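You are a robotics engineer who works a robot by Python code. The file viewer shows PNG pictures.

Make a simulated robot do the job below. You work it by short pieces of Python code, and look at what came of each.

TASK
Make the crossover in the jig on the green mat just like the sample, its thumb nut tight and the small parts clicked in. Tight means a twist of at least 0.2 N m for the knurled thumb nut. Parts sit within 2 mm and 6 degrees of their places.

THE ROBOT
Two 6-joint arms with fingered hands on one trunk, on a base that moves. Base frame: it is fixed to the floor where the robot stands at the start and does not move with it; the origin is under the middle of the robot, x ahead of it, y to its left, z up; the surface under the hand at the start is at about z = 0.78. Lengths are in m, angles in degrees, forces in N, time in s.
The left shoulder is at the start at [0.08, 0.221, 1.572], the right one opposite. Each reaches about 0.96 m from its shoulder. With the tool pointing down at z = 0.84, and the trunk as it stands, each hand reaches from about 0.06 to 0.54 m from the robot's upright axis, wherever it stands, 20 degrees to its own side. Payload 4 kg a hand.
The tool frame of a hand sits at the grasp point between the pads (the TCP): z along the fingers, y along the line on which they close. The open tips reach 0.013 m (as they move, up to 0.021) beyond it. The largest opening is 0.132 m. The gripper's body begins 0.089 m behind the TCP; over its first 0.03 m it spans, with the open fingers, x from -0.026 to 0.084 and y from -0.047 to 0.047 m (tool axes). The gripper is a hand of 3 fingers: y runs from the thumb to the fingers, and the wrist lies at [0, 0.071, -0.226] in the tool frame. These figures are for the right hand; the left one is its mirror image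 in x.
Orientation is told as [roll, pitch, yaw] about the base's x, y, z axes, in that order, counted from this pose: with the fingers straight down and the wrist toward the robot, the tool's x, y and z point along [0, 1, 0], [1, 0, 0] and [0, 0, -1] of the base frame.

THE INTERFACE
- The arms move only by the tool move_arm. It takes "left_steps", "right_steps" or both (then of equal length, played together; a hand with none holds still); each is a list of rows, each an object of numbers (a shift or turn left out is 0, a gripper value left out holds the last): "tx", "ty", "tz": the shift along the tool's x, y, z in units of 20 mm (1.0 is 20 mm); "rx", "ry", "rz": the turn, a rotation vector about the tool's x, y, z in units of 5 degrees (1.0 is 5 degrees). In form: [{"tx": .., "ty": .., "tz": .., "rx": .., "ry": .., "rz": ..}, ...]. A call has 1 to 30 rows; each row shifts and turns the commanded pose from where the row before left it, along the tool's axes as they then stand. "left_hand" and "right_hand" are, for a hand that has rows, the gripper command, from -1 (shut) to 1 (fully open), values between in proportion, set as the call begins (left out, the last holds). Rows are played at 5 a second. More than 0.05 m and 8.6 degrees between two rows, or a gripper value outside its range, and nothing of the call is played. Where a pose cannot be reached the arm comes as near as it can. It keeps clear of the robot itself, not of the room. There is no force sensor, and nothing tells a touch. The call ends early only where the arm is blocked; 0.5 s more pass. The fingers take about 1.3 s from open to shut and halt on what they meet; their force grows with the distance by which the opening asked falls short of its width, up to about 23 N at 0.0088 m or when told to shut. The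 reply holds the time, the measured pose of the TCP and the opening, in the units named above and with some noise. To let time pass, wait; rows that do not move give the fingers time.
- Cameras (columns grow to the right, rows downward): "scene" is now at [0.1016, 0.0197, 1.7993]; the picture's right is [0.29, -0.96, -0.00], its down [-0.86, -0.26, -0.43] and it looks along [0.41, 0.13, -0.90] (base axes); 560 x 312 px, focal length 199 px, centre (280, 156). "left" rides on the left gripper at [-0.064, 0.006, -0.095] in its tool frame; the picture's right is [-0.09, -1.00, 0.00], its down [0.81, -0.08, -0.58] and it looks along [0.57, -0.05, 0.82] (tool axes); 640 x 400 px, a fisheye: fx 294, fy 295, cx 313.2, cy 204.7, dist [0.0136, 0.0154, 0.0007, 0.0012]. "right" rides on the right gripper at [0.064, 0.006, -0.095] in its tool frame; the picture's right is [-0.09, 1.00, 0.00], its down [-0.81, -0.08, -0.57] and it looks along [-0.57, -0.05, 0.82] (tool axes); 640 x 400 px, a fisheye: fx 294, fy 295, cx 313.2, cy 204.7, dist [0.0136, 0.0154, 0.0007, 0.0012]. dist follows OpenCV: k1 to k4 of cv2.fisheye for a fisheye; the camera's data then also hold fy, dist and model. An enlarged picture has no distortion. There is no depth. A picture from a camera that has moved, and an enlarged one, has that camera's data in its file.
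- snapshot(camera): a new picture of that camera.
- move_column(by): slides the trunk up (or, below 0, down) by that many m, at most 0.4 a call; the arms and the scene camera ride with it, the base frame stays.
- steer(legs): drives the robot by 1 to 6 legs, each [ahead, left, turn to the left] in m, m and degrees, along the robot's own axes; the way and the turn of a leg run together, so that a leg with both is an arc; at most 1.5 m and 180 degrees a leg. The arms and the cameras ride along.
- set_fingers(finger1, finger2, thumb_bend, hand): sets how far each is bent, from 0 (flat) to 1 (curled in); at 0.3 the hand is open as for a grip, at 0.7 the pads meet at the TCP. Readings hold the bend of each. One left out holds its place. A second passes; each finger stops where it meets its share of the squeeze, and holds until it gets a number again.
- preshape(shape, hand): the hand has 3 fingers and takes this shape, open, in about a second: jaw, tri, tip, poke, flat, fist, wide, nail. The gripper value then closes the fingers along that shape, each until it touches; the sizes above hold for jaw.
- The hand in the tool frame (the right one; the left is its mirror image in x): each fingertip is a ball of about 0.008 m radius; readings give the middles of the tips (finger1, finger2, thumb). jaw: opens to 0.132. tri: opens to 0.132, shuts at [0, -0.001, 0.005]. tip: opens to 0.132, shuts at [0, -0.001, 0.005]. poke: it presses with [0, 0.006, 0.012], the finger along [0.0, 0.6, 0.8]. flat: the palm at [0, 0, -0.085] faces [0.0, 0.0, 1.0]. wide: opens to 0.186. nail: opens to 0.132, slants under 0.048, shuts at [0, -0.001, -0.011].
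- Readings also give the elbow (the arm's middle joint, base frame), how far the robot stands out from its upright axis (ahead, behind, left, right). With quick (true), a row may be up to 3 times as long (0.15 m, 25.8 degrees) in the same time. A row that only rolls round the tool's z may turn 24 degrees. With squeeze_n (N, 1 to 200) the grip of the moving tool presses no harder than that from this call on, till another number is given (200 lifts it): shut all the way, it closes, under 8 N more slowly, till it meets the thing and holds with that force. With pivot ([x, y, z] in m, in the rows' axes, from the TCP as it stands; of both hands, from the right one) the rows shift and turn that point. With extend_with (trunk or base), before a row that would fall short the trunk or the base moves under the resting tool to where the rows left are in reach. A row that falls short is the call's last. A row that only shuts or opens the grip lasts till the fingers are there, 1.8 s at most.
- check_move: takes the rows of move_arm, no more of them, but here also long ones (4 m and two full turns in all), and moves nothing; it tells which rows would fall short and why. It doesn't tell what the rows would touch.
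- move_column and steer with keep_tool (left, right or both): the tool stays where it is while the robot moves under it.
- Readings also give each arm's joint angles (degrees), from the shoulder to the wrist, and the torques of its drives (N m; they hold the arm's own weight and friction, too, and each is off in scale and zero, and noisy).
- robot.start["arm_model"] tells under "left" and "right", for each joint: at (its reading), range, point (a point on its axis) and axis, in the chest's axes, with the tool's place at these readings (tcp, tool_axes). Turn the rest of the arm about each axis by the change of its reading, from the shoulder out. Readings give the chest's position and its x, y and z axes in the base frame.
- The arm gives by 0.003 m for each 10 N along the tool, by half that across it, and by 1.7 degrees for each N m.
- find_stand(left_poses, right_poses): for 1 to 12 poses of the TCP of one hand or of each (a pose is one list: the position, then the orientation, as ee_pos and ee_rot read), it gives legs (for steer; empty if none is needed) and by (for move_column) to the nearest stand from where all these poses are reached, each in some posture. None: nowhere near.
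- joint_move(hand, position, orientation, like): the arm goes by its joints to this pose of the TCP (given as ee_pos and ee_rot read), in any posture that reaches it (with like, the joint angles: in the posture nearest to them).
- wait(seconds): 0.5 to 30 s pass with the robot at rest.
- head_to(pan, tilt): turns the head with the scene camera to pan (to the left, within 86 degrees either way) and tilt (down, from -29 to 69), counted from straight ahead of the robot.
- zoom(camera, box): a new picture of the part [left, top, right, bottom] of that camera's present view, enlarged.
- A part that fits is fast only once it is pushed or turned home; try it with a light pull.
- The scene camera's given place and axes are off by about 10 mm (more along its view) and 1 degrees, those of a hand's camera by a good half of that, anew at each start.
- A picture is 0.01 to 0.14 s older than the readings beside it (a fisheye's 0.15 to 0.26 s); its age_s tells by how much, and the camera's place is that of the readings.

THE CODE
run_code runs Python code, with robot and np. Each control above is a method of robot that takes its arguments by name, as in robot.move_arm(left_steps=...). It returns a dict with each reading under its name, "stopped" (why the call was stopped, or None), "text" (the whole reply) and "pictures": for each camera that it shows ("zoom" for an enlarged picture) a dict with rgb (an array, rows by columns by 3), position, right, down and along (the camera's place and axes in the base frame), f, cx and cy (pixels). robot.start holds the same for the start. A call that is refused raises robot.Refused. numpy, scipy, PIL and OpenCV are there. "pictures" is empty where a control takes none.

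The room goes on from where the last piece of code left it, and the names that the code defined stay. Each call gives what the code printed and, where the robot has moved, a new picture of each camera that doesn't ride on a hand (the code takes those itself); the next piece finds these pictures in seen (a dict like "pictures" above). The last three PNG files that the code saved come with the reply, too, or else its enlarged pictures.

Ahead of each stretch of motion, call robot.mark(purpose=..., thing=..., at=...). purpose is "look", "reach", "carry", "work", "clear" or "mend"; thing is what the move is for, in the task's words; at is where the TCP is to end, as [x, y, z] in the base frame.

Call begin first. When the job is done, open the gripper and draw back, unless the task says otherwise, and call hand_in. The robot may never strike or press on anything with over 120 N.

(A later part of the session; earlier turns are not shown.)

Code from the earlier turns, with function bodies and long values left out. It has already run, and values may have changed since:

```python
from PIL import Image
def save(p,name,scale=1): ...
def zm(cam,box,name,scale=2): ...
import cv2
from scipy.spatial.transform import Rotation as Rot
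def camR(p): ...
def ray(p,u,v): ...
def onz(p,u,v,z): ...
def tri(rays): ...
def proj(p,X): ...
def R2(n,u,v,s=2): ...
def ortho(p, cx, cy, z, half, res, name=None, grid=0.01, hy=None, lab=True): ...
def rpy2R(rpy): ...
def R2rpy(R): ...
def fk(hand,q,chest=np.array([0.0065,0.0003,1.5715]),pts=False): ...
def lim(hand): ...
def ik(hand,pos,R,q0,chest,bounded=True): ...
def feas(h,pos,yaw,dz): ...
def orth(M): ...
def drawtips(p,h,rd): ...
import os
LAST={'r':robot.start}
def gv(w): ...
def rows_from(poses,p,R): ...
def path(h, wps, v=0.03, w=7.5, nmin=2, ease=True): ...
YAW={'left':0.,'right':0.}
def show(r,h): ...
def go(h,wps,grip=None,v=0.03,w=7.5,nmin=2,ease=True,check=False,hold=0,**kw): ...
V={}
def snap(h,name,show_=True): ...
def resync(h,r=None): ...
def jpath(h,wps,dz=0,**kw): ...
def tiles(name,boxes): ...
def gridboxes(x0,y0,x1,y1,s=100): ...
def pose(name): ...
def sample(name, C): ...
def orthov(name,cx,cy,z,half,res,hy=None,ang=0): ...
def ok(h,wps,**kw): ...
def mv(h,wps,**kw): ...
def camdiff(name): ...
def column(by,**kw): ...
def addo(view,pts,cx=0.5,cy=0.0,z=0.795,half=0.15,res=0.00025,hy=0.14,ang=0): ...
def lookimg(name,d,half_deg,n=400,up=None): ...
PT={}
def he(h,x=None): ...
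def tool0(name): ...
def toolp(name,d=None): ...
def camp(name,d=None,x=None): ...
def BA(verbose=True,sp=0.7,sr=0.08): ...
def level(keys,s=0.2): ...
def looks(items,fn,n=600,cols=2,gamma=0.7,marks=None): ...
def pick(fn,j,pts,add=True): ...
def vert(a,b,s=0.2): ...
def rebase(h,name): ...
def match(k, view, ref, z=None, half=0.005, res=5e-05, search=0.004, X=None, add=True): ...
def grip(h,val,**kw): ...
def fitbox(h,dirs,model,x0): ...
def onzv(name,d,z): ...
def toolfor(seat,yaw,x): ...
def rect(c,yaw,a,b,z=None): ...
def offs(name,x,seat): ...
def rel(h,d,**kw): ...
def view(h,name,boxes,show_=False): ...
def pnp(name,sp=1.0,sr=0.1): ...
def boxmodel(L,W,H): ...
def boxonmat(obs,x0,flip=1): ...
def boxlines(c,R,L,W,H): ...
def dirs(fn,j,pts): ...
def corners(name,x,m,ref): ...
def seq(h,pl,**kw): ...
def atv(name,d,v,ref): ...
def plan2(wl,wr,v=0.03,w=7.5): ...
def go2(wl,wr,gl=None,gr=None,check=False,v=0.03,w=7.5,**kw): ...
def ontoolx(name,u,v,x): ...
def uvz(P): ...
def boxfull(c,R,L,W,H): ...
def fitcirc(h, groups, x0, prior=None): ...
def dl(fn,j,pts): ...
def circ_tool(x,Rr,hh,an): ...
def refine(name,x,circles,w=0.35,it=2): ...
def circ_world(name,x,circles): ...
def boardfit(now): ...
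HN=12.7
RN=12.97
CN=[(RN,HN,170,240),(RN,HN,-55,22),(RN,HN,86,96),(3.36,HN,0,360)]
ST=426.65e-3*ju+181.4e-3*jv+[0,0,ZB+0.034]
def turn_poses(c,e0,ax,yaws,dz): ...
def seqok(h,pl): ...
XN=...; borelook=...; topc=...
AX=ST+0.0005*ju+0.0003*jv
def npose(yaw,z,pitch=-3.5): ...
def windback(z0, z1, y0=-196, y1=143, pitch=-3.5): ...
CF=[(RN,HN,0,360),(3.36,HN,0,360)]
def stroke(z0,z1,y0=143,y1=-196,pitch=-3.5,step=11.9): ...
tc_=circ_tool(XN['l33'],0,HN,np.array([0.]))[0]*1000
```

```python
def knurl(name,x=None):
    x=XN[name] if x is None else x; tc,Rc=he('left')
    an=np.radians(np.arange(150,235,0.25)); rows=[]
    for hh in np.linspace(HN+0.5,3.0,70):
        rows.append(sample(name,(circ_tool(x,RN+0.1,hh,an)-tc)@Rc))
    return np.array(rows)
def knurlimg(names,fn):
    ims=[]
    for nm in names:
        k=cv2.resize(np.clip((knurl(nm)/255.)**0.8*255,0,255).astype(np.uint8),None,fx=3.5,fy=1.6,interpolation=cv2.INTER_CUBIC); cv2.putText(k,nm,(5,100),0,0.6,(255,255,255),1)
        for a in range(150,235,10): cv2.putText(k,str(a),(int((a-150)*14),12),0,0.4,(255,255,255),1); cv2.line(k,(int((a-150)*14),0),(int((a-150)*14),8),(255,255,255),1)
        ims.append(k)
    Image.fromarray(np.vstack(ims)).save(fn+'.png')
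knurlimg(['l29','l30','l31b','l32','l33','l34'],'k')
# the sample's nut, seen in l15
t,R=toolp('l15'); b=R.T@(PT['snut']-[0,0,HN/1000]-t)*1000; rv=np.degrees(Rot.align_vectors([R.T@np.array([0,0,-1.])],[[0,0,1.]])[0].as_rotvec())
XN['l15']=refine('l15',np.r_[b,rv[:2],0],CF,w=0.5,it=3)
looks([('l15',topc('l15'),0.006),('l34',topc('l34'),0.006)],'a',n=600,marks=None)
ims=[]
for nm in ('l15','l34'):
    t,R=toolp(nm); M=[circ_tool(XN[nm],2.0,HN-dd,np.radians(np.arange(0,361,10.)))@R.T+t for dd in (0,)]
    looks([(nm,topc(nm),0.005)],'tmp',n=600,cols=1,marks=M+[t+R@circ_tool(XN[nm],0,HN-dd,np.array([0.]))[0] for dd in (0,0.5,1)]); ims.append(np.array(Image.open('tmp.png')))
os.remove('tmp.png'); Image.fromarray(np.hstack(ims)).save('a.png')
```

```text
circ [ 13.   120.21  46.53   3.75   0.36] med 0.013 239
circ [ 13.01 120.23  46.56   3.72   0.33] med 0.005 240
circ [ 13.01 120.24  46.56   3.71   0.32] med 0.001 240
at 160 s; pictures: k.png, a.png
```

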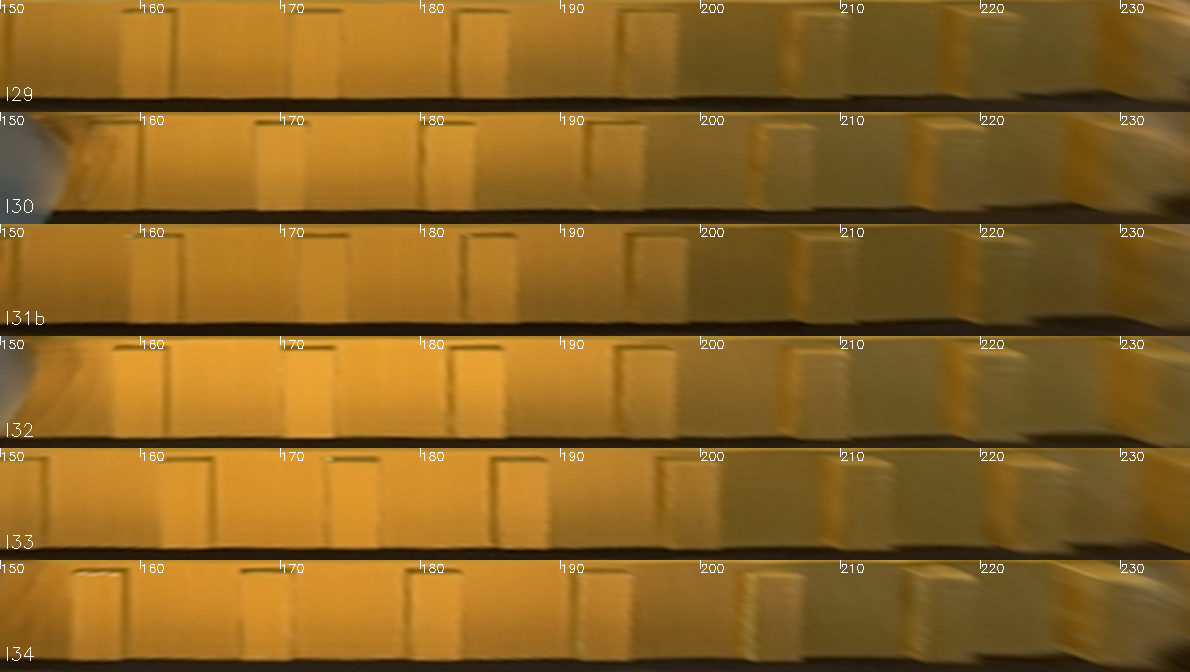

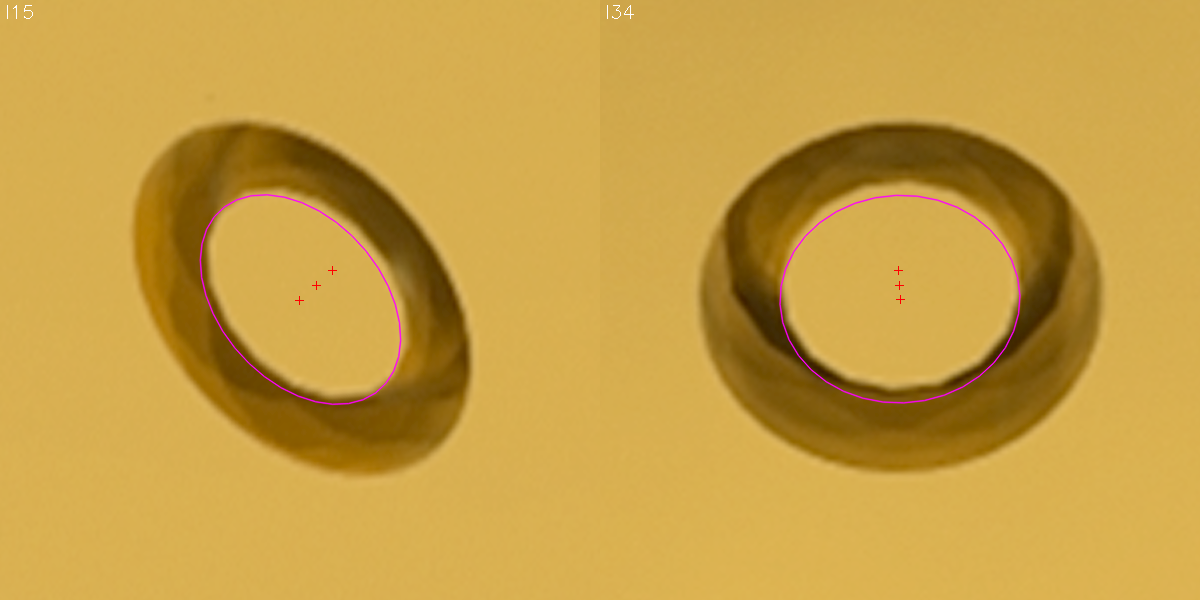

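```python
def stepturn(y1,z,name,prev,n=3):
    y0=YAW['left']; ys=np.r_[np.linspace(y0,y1,n+1)[1:],y1,y1]
    r=seq('left',[npose(y,z) for y in ys])
    view('left',name,[[285,140,385,245]],False); XN[name]=refine(name,XN[prev],CN,w=0.7,it=3)
    return r
def depthimg(names,fn):
    ims=[]
    for nm in names:
        t,R=toolp(nm); M=[circ_tool(XN[nm],2.0,HN,np.radians(np.arange(0,361,10.)))@R.T+t]
        looks([(nm,topc(nm),0.004)],'tmp',n=450,cols=1,marks=M+[t+R@circ_tool(XN[nm],0,HN-dd,np.array([0.]))[0] for dd in (0,0.5,1)]); ims.append(np.array(Image.open('tmp.png')))
    os.remove('tmp.png'); Image.fromarray(np.hstack(ims)).save(fn+'.png')
r=stepturn(-132,0.8292,'l35','l34')
knurlimg(['l33','l34','l35'],'k'); depthimg(['l34','l35'],'a'); looks([('l34',topc('l34'),0.022),('l35',topc('l35'),0.022)],'b',n=600)
```

```text
left t 160.9 stop None pos [0.4631, 0.0474, 0.8306] rot [-0.5, -3.5, -131.8] open 0.0202 err mm [ 1.  -1.1  1.4] chest 1.5514
   q [-32.3, 7.2, 0.0, 68.2, -37.8, -73.1, -89.0] tau [-0.07, 10.14, -0.12, 4.68, -0.21, -0.76, -0.48] tips [[-0.0123, 0.0138, 0.0033], [0.0116, 0.0105, 0.0043], [0.0004, -0.0186, 0.0022]]
circ [-1.3  -0.89 14.55  4.14  1.75] med 0.017 167
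circ [-1.36 -0.9  14.49  4.24  1.7 ] med 0.003 167
circ [-1.3  -0.9  14.55  4.23  1.76] med 0.002 167
at 161 s; pictures: scene, k.png, a.png, b.png
```

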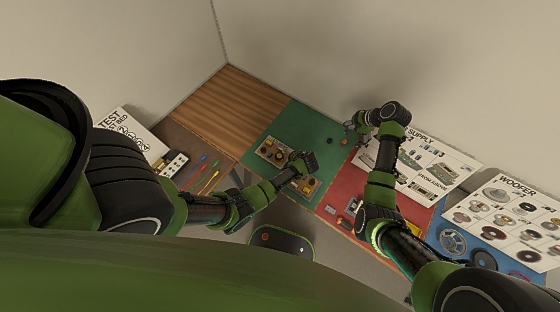

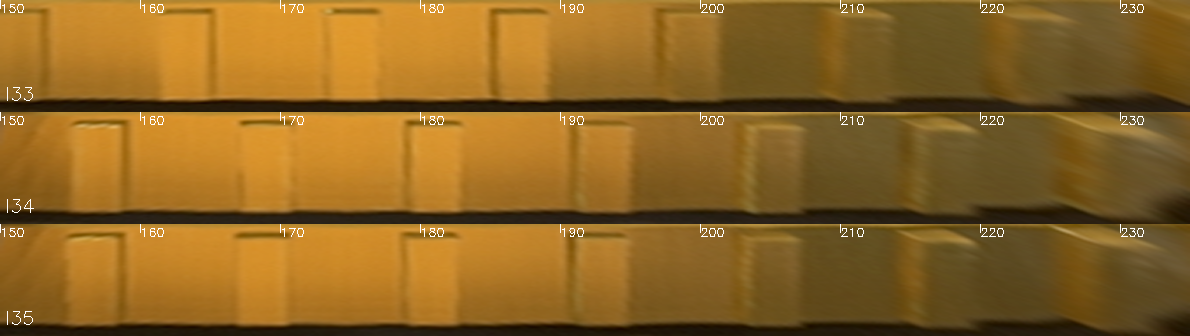

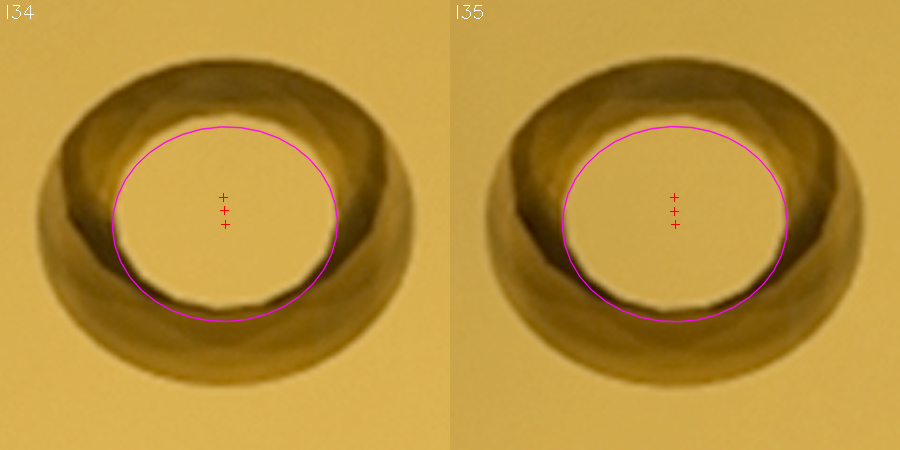

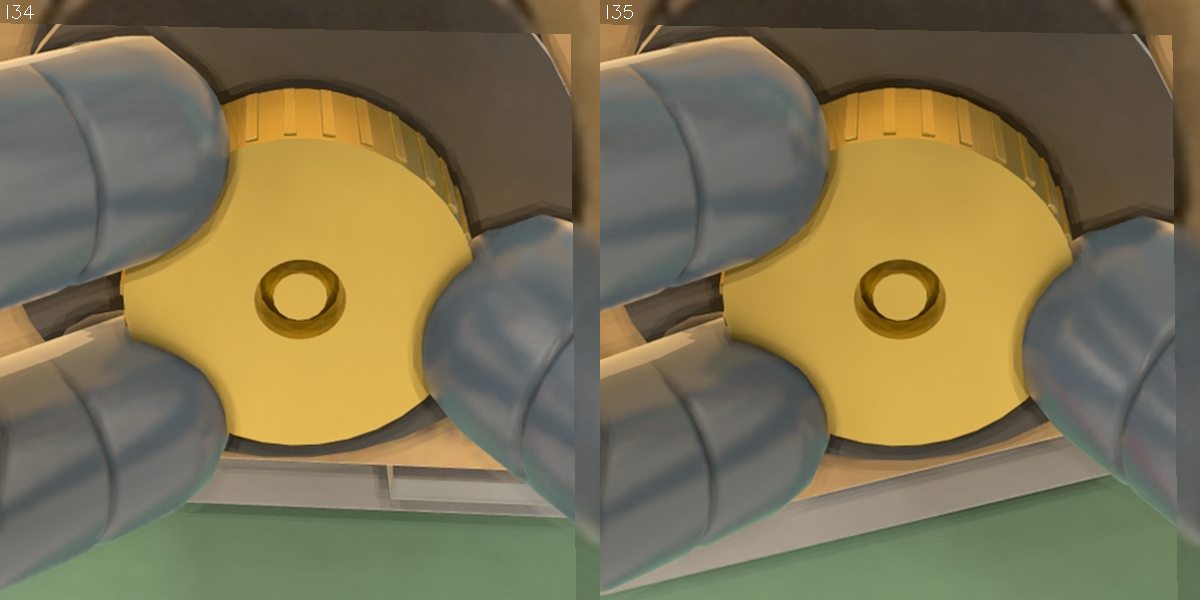

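```python
r=stepturn(-164,0.8292,'l36','l35',n=4)
knurlimg(['l34','l35','l36'],'k'); depthimg(['l35','l36'],'a')
view('right','r48',gridboxes(235,180,375,280,70)); V['r48']['cal']=V['r41']['cal']
looks([('r48',(0.44,0.005,0.80),0.105)],'b',n=1100,cols=1)
```

```text
left t 162.3 stop None pos [0.4624, 0.0459, 0.8315] rot [-0.5, -3.8, -163.7] open 0.0196 err mm [ 0.2 -2.3  2.3] chest 1.5521
   q [-30.5, 2.6, 0.0, 73.8, -32.3, -54.4, -119.6] tau [0.98, 9.13, 0.22, 5.14, -0.18, -0.56, -0.5] tips [[-0.0123, 0.0138, 0.0033], [0.0117, 0.011, 0.0051], [0.0004, -0.0186, 0.0022]]
circ [-1.66 -0.95 14.67  3.86  0.48] med 0.021 170
circ [-1.49 -1.01 14.88  3.94  0.65] med 0.006 169
circ [-1.49 -1.   14.88  3.9   0.65] med 0.004 170
at 162 s; pictures: scene, k.png, a.png, b.png
```

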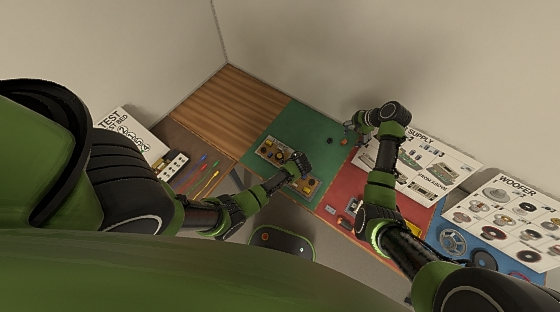

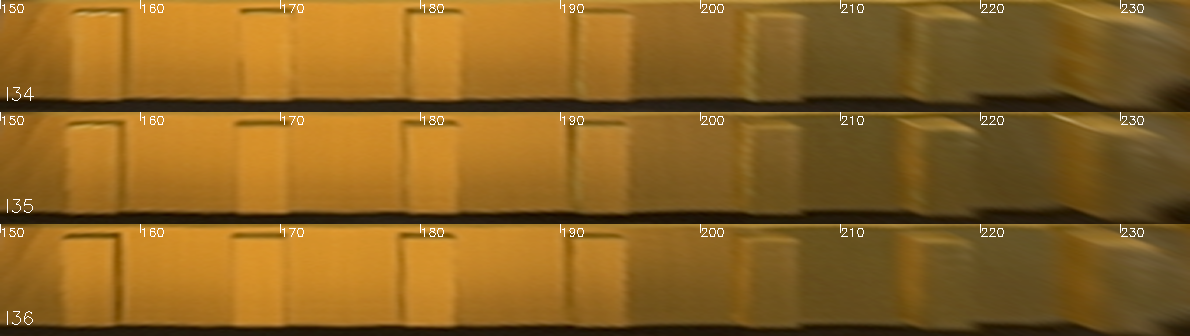

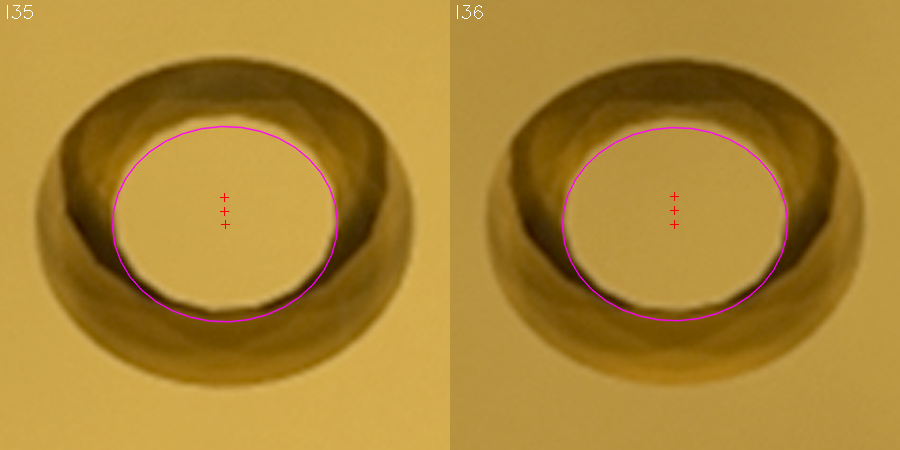

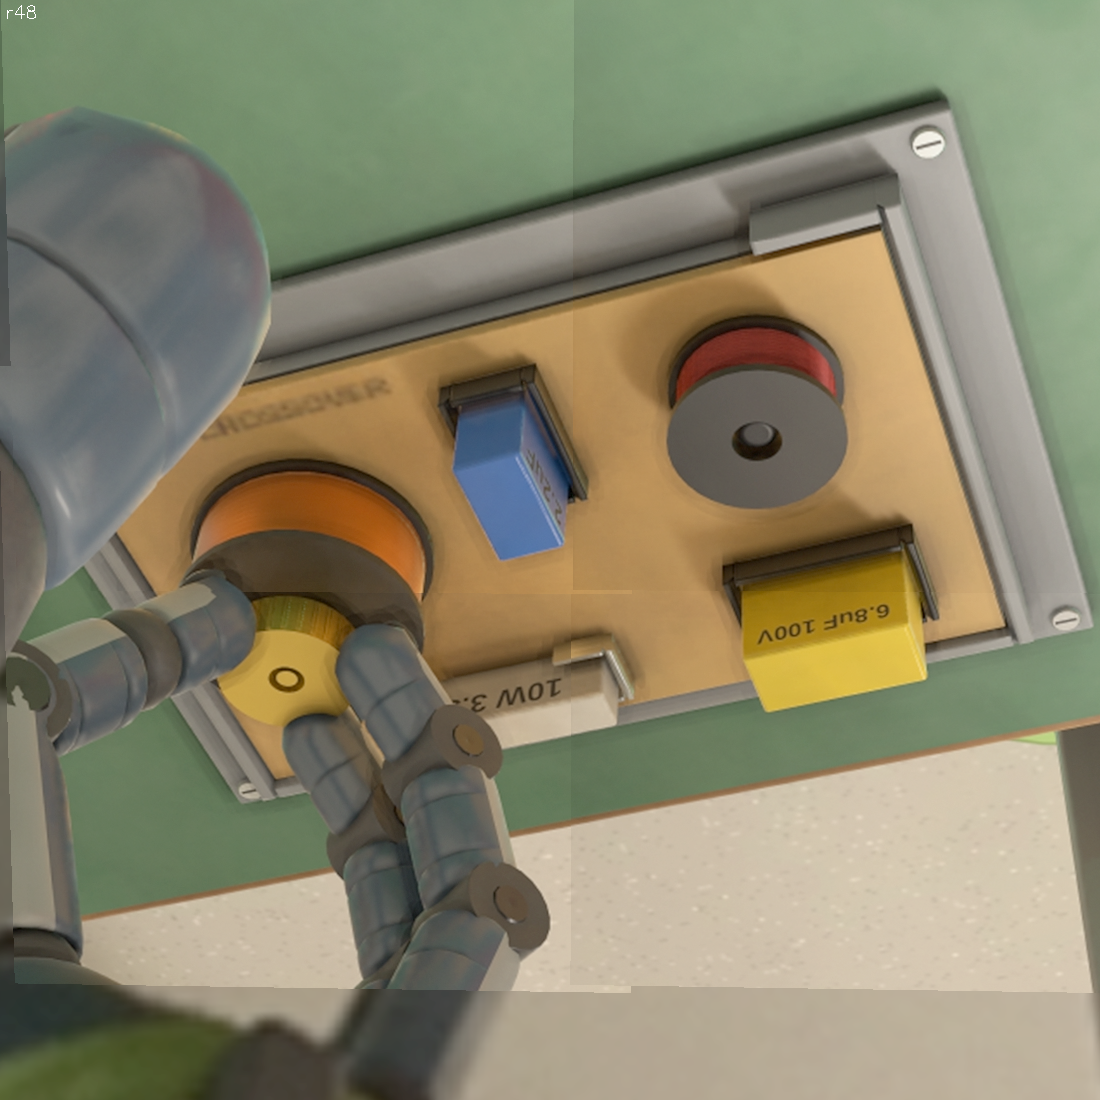

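```python
r=stepturn(-196,0.8292,'l37','l36',n=4)
knurlimg(['l35','l36','l37'],'k'); depthimg(['l36','l37'],'a')
```

```text
left t 163.6 stop None pos [0.4609, 0.0462, 0.8306] rot [-0.2, -3.8, 164.0] open 0.0194 err mm [-1.3 -1.7  1.4] chest 1.5521
   q [-26.2, -0.1, 0.0, 76.8, -9.5, -41.3, -164.7] tau [1.39, 9.2, 0.4, 6.76, -0.14, 0.27, -0.4] tips [[-0.0123, 0.0138, 0.0033], [0.0117, 0.011, 0.0051], [0.0007, -0.019, 0.0033]]
circ [-1.75 -1.12 14.99  3.88  0.32] med 0.025 169
circ [-1.57 -1.19 15.21  3.91  0.48] med 0.017 168
circ [-1.67 -1.16 15.1   3.9   0.39] med 0.008 168
at 164 s; pictures: scene, k.png, a.png
```

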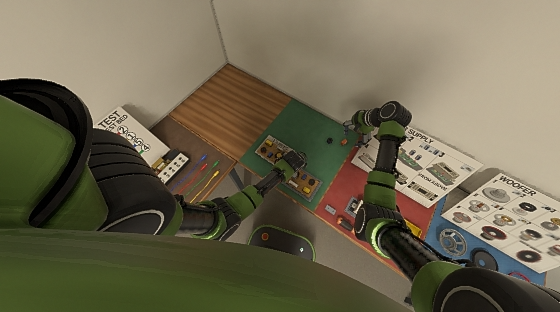

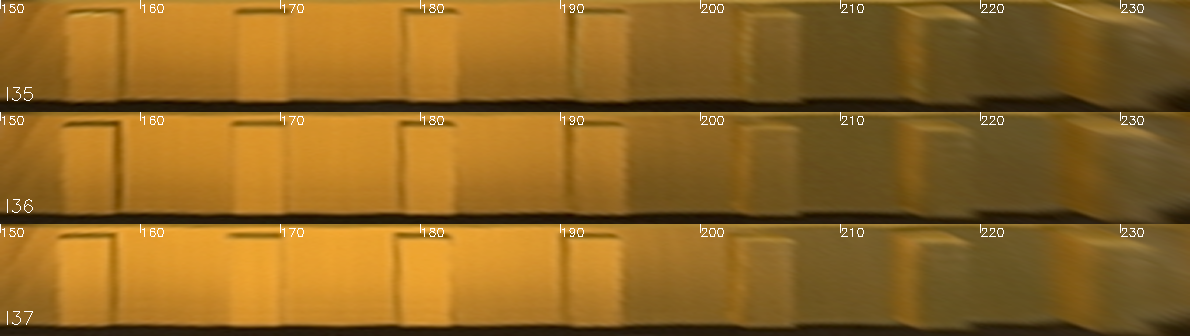

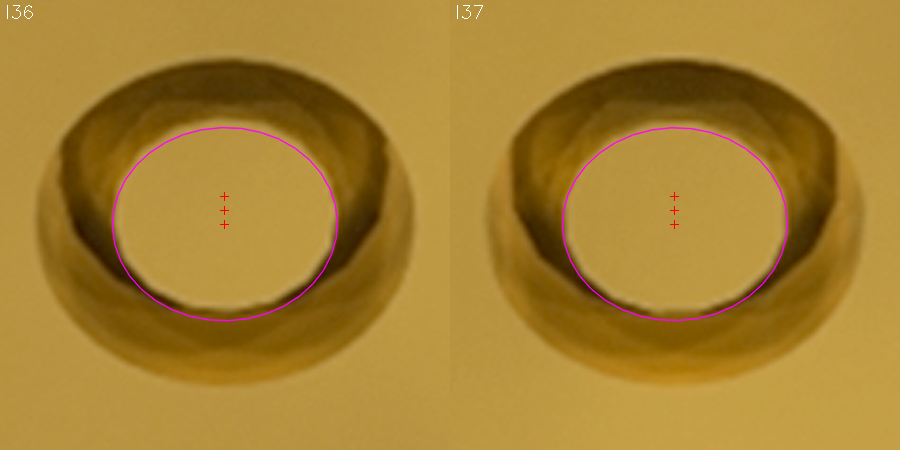

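```python
r=seq('left',[npose(-196,0.8305)]*2,left_hand=gv(0.040))
ys=np.r_[-192,-182,np.linspace(-164,-58,7),-40,-30,-26,-26,-26,-26]
zs=np.r_[0.834,np.full(9,0.837),0.834,0.831,0.8296,0.8296,0.8296]
r=seq('left',[npose(y,z) for y,z in zip(ys,zs)],quick=True)
view('left','l38',[[285,140,385,245]],False); XN['l38']=refine('l38',np.array([-0.5,-0.8,14.6,3.7,0,0]),CF,w=1.0,it=5)
print('top in tool',circ_tool(XN['l38'],0,HN,np.array([0.]))[0]*1000)
looks([('l38',topc('l38'),0.035)],'b',n=800,cols=1,marks=circ_world('l38',XN['l38'],CF))
```

```text
left t 164.7 stop None pos [0.462, 0.046, 0.8315] rot [-0.2, -3.6, 164.1] open 0.0421 err mm [-0.2 -1.9  1. ] chest 1.551
   q [-26.1, -0.1, 0.0, 77.2, -9.5, -41.4, -164.8] tau [0.73, 9.32, -0.01, 5.63, 0.25, 0.64, -0.18] tips [[-0.0118, 0.0281, 0.0053], [0.012, 0.0294, 0.0044], [0.0011, -0.0294, 0.0044]]
left t 167.8 stop None pos [0.4612, 0.0466, 0.8308] rot [0.0, -3.3, -25.7] open 0.0401 err mm [ 0.  -1.7  1.2] chest 1.5522
   q [-24.8, 20.1, 0.0, 50.4, -0.7, -107.1, -0.8] tau [0.39, 13.87, 0.66, 4.62, 0.12, -0.45, -0.23] tips [[-0.0118, 0.0281, 0.0053], [0.012, 0.0275, 0.005], [0.0011, -0.0294, 0.0044]]
circ [ 1.02 -0.33 16.02  2.23 -0.14] med 0.058 222
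circ [ 1.18 -0.47 16.24  3.06 -0.41] med 0.023 229
circ [ 1.34 -0.53 16.43  3.2  -0.28] med 0.008 229
circ [ 1.34 -0.52 16.42  3.19 -0.27] med 0.001 228
circ [ 1.35 -0.52 16.43  3.18 -0.24] med 0.001 228
top in tool [1.3991 0.1829 3.7459]
at 168 s; pictures: scene, b.png
```

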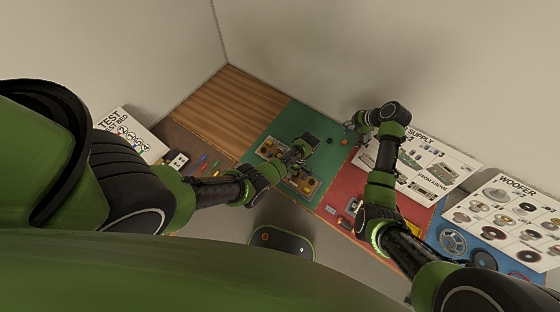

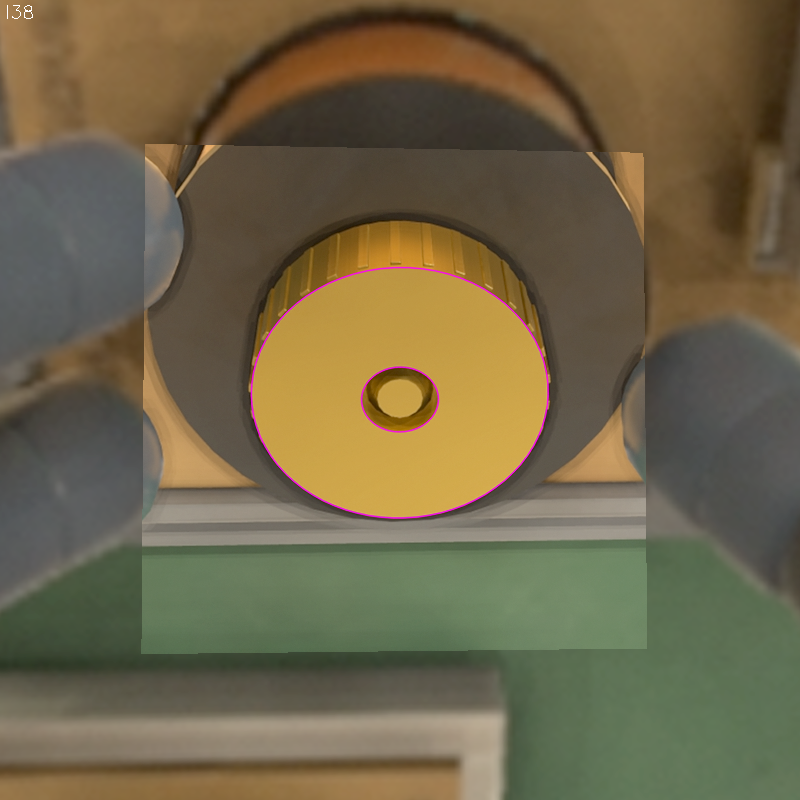

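```python
view('left','l39',[[285,140,385,245],[200,80,460,330]],False)
XN['l39']=refine('l39',XN['l38'],CF,w=0.7,it=3)
print(XN['l39'], circ_tool(XN['l39'],0,HN,np.array([0.]))[0]*1000)
for n in ['l35','l36','l37','l38']: print(n, np.round(circ_tool(XN[n],0,HN,np.array([0.]))[0]*1000,2), np.round(XN[n],2))
print(LAST['r']['text'])
robot.zoom(camera='left',box=[200,80,460,330])
robot.zoom(camera='left',box=[285,140,385,245])
robot.zoom(camera='right',box=[235,180,375,280])
```

```text
circ [ 1.4  -0.53 16.49  3.19 -0.18] med 0.002 231
circ [ 1.39 -0.53 16.48  3.19 -0.19] med 0.001 230
circ [ 1.4  -0.53 16.49  3.18 -0.17] med 0.001 231
[ 1.3989 -0.5309 16.4879  3.1753 -0.1699  0.    ] [1.4366 0.1726 3.8075]
l35 [-1.69  0.03  1.89] [-1.3  -0.9  14.55  4.23  1.76  0.  ]
l36 [-1.64 -0.14  2.21] [-1.49 -1.   14.88  3.9   0.65  0.  ]
l37 [-1.75 -0.29  2.43] [-1.67 -1.16 15.1   3.9   0.39  0.  ]
l38 [1.4  0.18 3.75] [ 1.35 -0.52 16.43  3.18 -0.24  0.  ]
time: 167.8
left_ee_pos: [0.4612, 0.0466, 0.8308]
left_ee_rot: [0.0, -3.3, -25.7]
left_opening: 0.0401
left_shape: jaw
left_bend: [0.58, 0.58, 0.57]
left_fingertips: [[-0.0118, 0.0281, 0.0053], [0.012, 0.0275, 0.005], [0.0011, -0.0294, 0.0044]]
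left_joint angles: [-24.8, 20.1, 0.0, 50.4, -0.7, -107.1, -0.8]
left_joint torques: [0.39, 13.87, 0.66, 4.62, 0.12, -0.45, -0.23]
left_elbow: [0.2286, 0.152, 1.2106]
right_ee_pos: [0.6117, -0.151, 1.0303]
right_ee_rot: [-0.3, 0.0, -119.8]
right_opening: 0.0487
right_shape: jaw
right_bend: [0.56, 0.56, 0.55]
right_fingertips: [[0.0114, 0.032, 0.0053], [-0.0113, 0.0321, 0.0056], [0.0002, -0.0345, 0.0041]]
right_joint angles: [-0.9, 18.2, 0.0, 86.6, 34.1, -83.1, 123.2]
right_joint torques: [0.42, 13.58, -0.31, 9.67, 0.49, 0.14, -0.13]
right_elbow: [0.2333, -0.2175, 1.2107]
left joints allow a turn about the tool's z of: [170.0, -170.0]
trunk travel left (down, up): [-0.807, 0.033]
robot x, y, heading: [-0.0013, 0.0035, -0.2]
stands out: [0.69, 0.29, 0.315, 0.294]
chest position: [0.003, -0.0003, 1.5522]
chest axes: [[1.0, 0.0, -0.0027], [0.0, 1.0, 0.0004], [0.0027, -0.0004, 1.0]]
head pan, tilt: [17.0, 64.5]
at 168 s; pictures: 630_zoom.png, 631_zoom.png, 632_zoom.png
```

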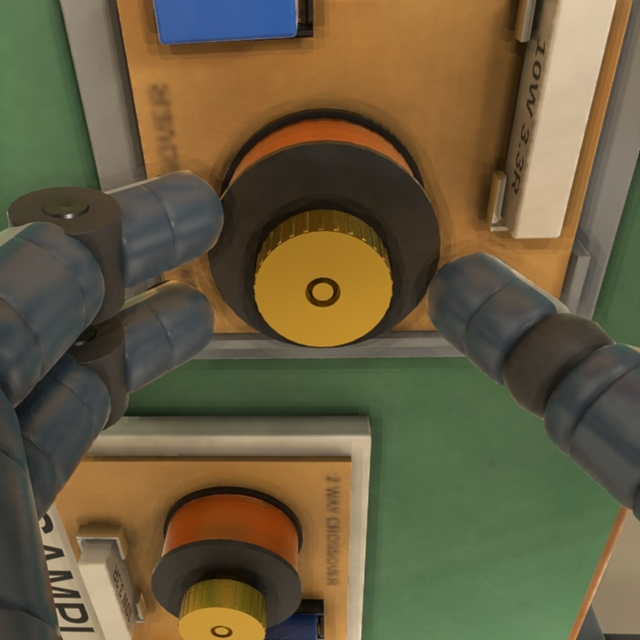

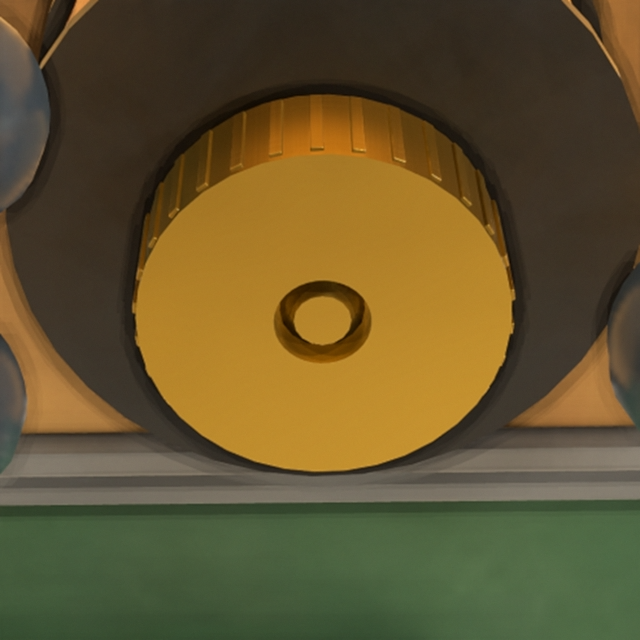

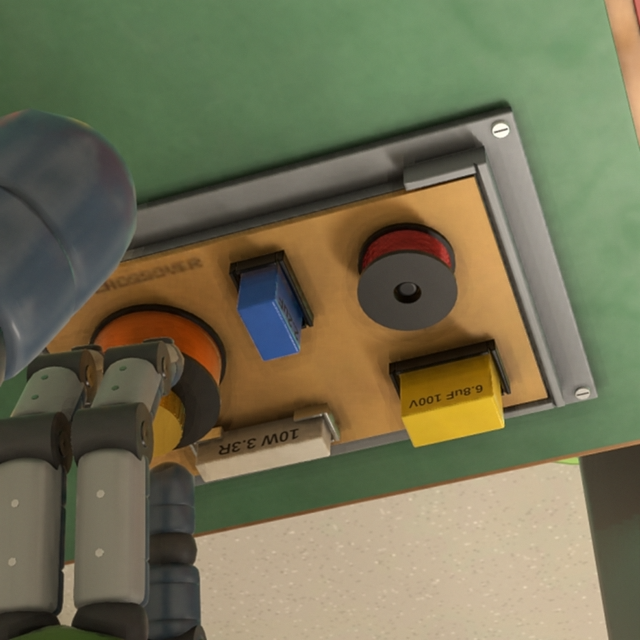

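```python
AX=np.array(AX,float); AX[0]+=0.0005; AX[1]+=0.001
ZT=0.8283
robot.mark(purpose='work',thing='knurled thumb nut',at=[float(v) for v in npose(-26,ZT)[0]])
pl=[npose(y,ZT) for y in np.linspace(-26,-196,21)]
print(seqok('left',pl))
r=seq('left',[npose(-26,ZT)]*2,left_hand=gv(0.031))
r=grip('left',-1.0,squeeze_n=200)
print(r['left_joint torques'],r['left_opening'],r['left_fingertips'])
view('left','l40',[[285,140,385,245]],False); XN['l40']=refine('l40',XN['l39']+np.array([-0.8,0,-1.3,0,0,0]),CN,w=1.2,it=3); XN['l40']=refine('l40',XN['l40'],CN,w=0.6,it=2)
print(circ_tool(XN['l40'],0,HN,np.array([0.]))[0]*1000)
r=stepturn(-56,ZT,'l41','l40',n=4)
print(r['left_joint torques'],r['left_opening'],r['left_fingertips'],r['left_ee_rot'])
print(circ_tool(XN['l41'],0,HN,np.array([0.]))[0]*1000)
knurlimg(['l40','l41'],'k'); depthimg(['l39','l40','l41'],'a')
```

```text
True
left t 168.7 stop None pos [0.4606, 0.0479, 0.8299] rot [0.1, -3.1, -25.8] open 0.0303 err mm [-1.1 -1.4  1.6] chest 1.5522
   q [-24.7, 20.3, 0.0, 49.7, -0.8, -106.7, -0.9] tau [0.56, 14.32, -0.03, 4.65, 0.18, -0.43, -0.2] tips [[-0.0116, 0.0229, 0.0053], [0.0122, 0.0232, 0.0062], [-0.0004, -0.0243, 0.004]]
left t 169.9 stop None pos [0.4606, 0.0478, 0.8296] rot [0.1, -3.1, -25.8] open 0.0183 err mm [-1.1 -1.5  1.3] chest 1.5522
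   q [-24.7, 20.3, 0.0, 49.6, -0.8, -106.6, -0.9] tau [0.38, 14.07, 0.35, 4.55, 0.28, -0.52, -0.18] tips [[-0.012, 0.0132, 0.0045], [0.012, 0.014, 0.0051], [-0.0004, -0.0176, 0.0032]]
[0.38, 14.07, 0.35, 4.55, 0.28, -0.52, -0.18] 0.0183 [[-0.012, 0.0132, 0.0045], [0.012, 0.014, 0.0051], [-0.0004, -0.0176, 0.0032]]
circ [ 0.46 -1.02 14.8   3.07  0.26] med 0.043 172
circ [-0.17 -0.99 14.06  3.36 -0.57] med 0.022 172
circ [-0.07 -1.01 14.18  3.35 -0.47] med 0.003 172
circ [-0.07 -0.99 14.17  3.21 -0.48] med 0.017 170
circ [-0.06 -0.99 14.19  3.2  -0.48] med 0.003 171
[ 0.0482 -0.28    1.5147]
left t 171.5 stop None pos [0.461, 0.048, 0.8295] rot [-0.1, -3.2, -55.9] open 0.0184 err mm [-0.9 -1.5  1.2] chest 1.5522
   q [-28.1, 18.8, 0.0, 51.9, -16.6, -103.6, -26.9] tau [-0.1, 14.77, 0.01, 5.34, -0.07, -0.63, -0.09] tips [[-0.012, 0.0132, 0.0045], [0.012, 0.014, 0.0051], [-0.0004, -0.0176, 0.0032]]
circ [ 0.2  -0.21 13.81  2.45  0.2 ] med 0.058 150
circ [ 0.43 -0.33 14.07  3.32  0.26] med 0.021 172
circ [ 0.52 -0.32 14.16  3.24  0.41] med 0.009 172
[-0.1, 14.77, 0.01, 5.34, -0.07, -0.63, -0.09] 0.0184 [[-0.012, 0.0132, 0.0045], [0.012, 0.014, 0.0051], [-0.0004, -0.0176, 0.0032]] [-0.1, -3.2, -55.9]
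[0.4295 0.401  1.4797]
at 171 s; pictures: scene, k.png, a.png
```

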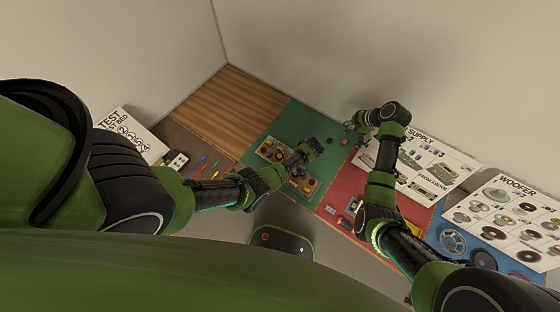

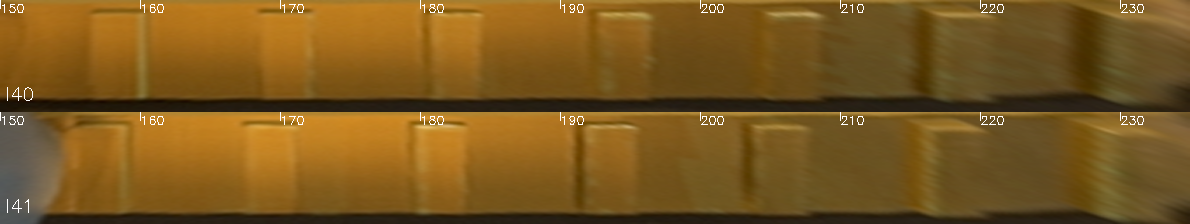

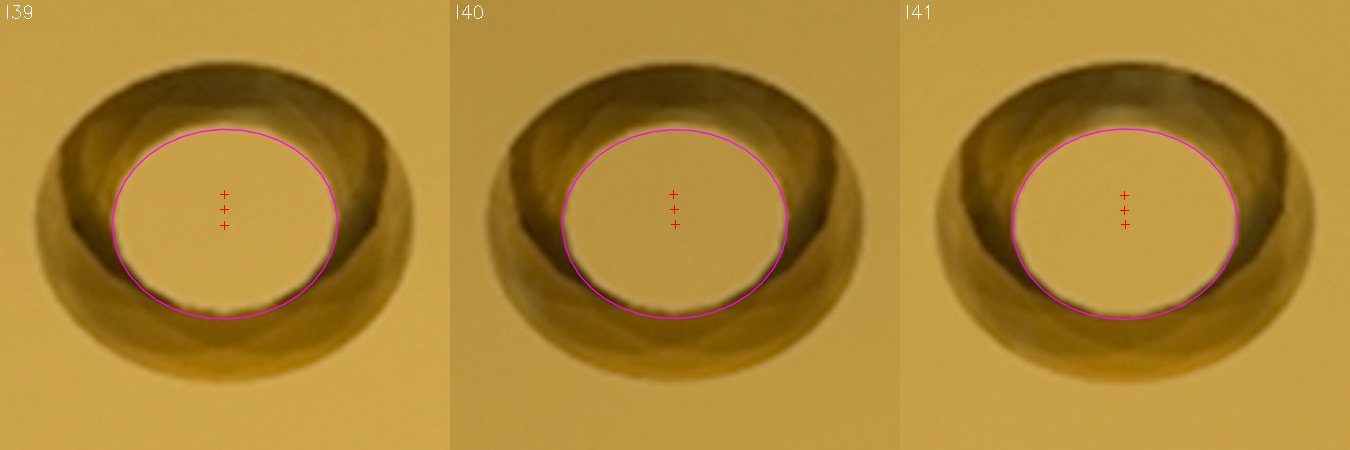

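```python
r=stepturn(-89,ZT,'l42','l41',n=4)
print(circ_tool(XN['l42'],0,HN,np.array([0.]))[0]*1000)
knurlimg(['l40','l41','l42'],'k'); depthimg(['l40','l41','l42'],'a')
```

```text
left t 173.1 stop None pos [0.4607, 0.0481, 0.8298] rot [-0.3, -3.2, -88.9] open 0.0184 err mm [-1.5 -1.5  1.5] chest 1.5522
   q [-31.2, 14.3, 0.0, 58.5, -30.4, -94.0, -54.2] tau [0.35, 13.58, 0.25, 5.89, -0.23, -0.41, -0.21] tips [[-0.012, 0.0132, 0.0045], [0.012, 0.014, 0.0051], [-0.0004, -0.0176, 0.0032]]
circ [ 0.41 -0.37 14.03  3.56  0.25] med 0.009 171
circ [ 0.43 -0.37 14.06  3.56  0.26] med 0.006 171
circ [ 0.38 -0.39 13.99  3.71  0.2 ] med 0.004 171
[0.3354 0.429  1.3177]
at 173 s; pictures: scene, k.png, a.png
```

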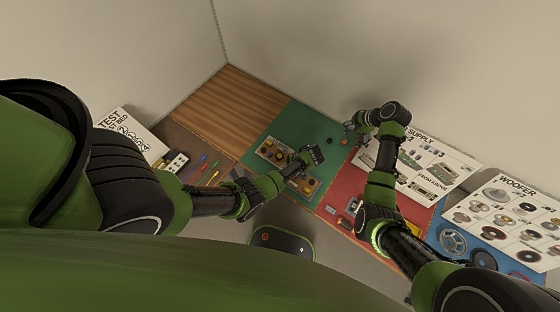

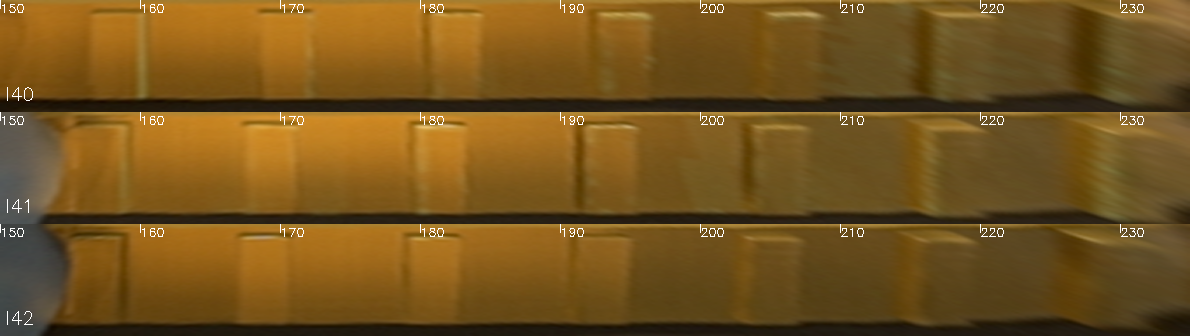

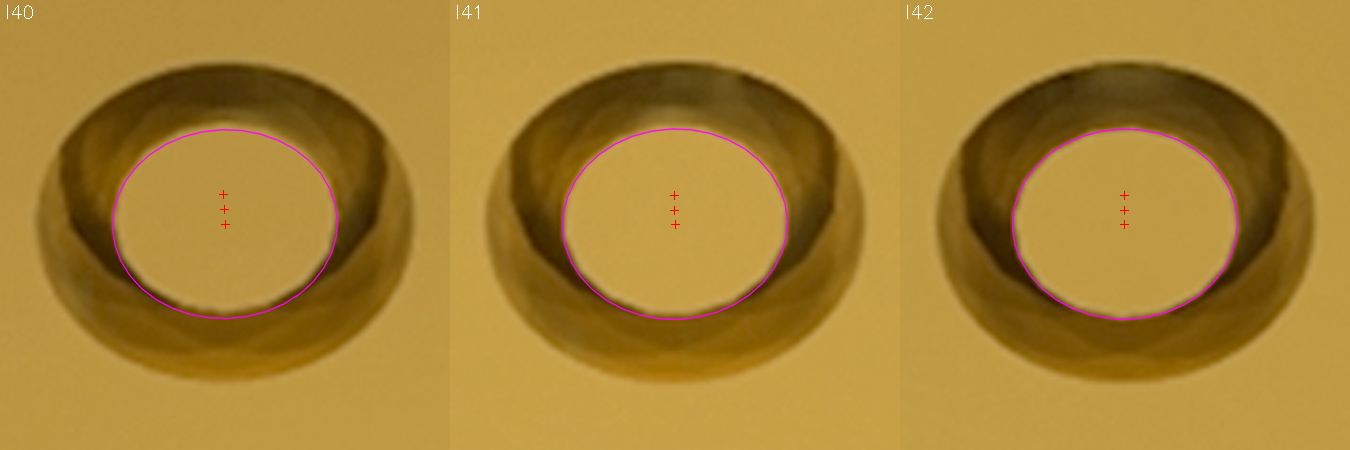

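```python
r=stepturn(-122,ZT,'l43','l42',n=4)
print(circ_tool(XN['l43'],0,HN,np.array([0.]))[0]*1000)
knurlimg(['l40','l41','l42','l43'],'k'); depthimg(['l41','l42','l43'],'a')
```

```text
left t 174.5 stop None pos [0.4607, 0.0484, 0.8304] rot [0.1, -3.4, -122.0] open 0.0183 err mm [-1.8 -1.2  2.1] chest 1.5522
   q [-32.4, 8.3, 0.0, 66.7, -37.7, -78.1, -80.5] tau [0.99, 12.94, 0.41, 6.23, -0.45, -0.32, -0.24] tips [[-0.012, 0.0132, 0.0045], [0.012, 0.014, 0.0051], [-0.0004, -0.0176, 0.0032]]
circ [ 0.44 -0.46 14.1   3.83 -0.29] med 0.018 173
circ [ 0.49 -0.46 14.16  3.84 -0.24] med 0.004 173
circ [ 0.45 -0.45 14.11  3.83 -0.29] med 0.002 173
[0.51   0.3959 1.4388]
at 175 s; pictures: scene, k.png, a.png
```

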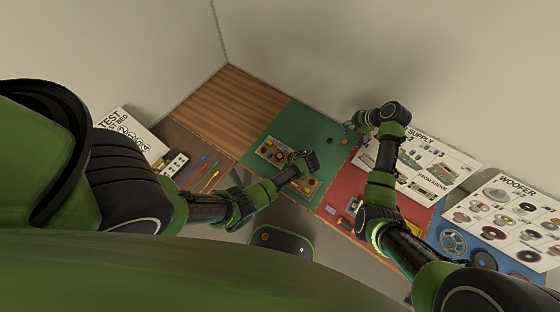

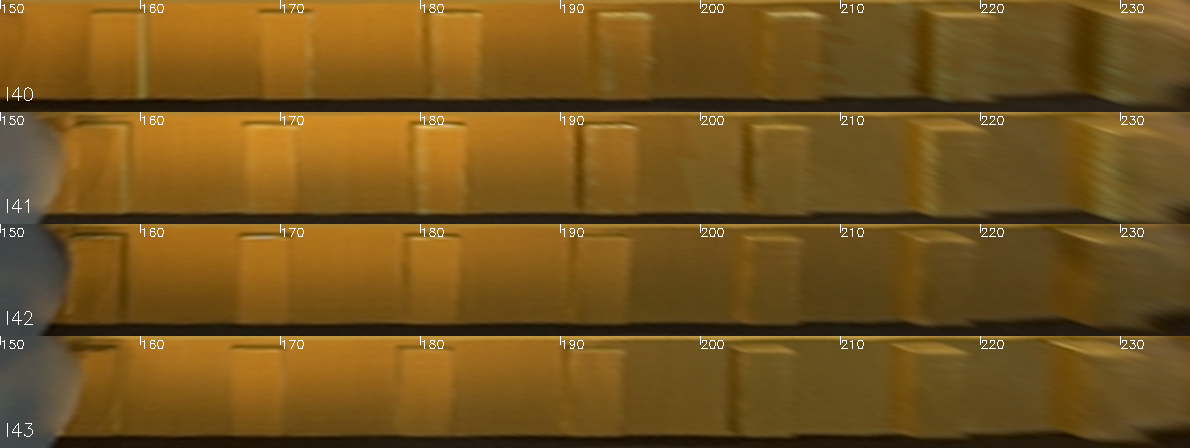

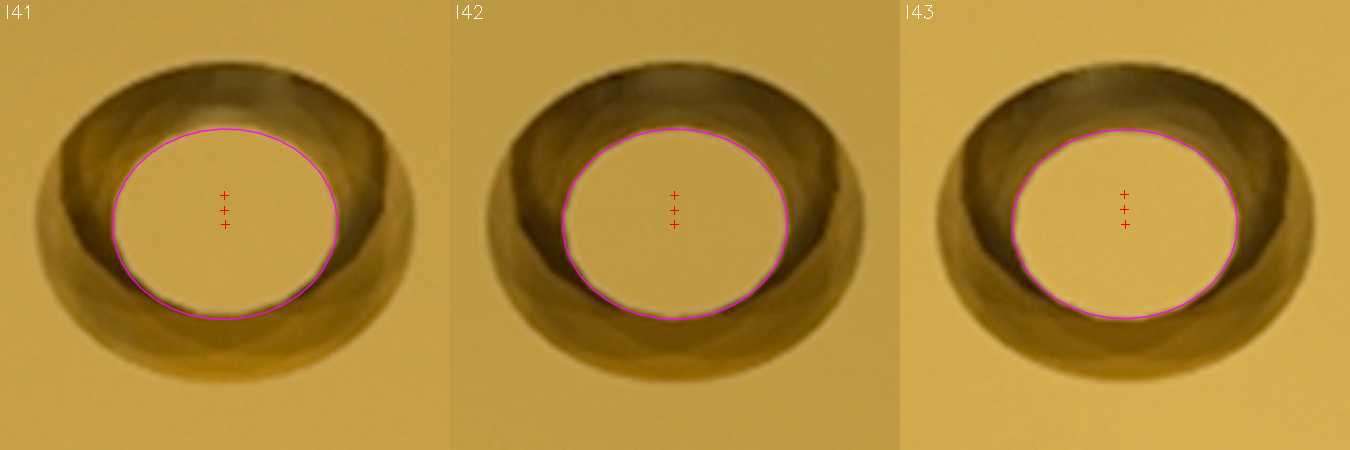

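```python
r=stepturn(-159,ZT,'l44','l43',n=5)
print(circ_tool(XN['l44'],0,HN,np.array([0.]))[0]*1000)
knurlimg(['l41','l42','l43','l44'],'k'); depthimg(['l42','l43','l44'],'a')
```

```text
left t 176.0 stop None pos [0.4624, 0.0469, 0.8294] rot [-0.5, -3.4, -159.0] open 0.0183 err mm [-0.3 -2.4  1.1] chest 1.5527
   q [-30.7, 3.0, 0.0, 73.2, -34.4, -56.8, -114.0] tau [0.39, 11.62, 0.08, 7.08, -0.48, 0.22, -0.29] tips [[-0.012, 0.0129, 0.0055], [0.012, 0.014, 0.0051], [-0.0004, -0.0176, 0.0032]]
circ [ 0.88 -0.41 14.36  3.67  0.08] med 0.018 170
circ [ 0.93 -0.44 14.43  3.77  0.09] med 0.005 170
circ [ 0.91 -0.43 14.4   3.74  0.09] med 0.002 170
[0.892  0.4037 1.7272]
at 176 s; pictures: scene, k.png, a.png
```

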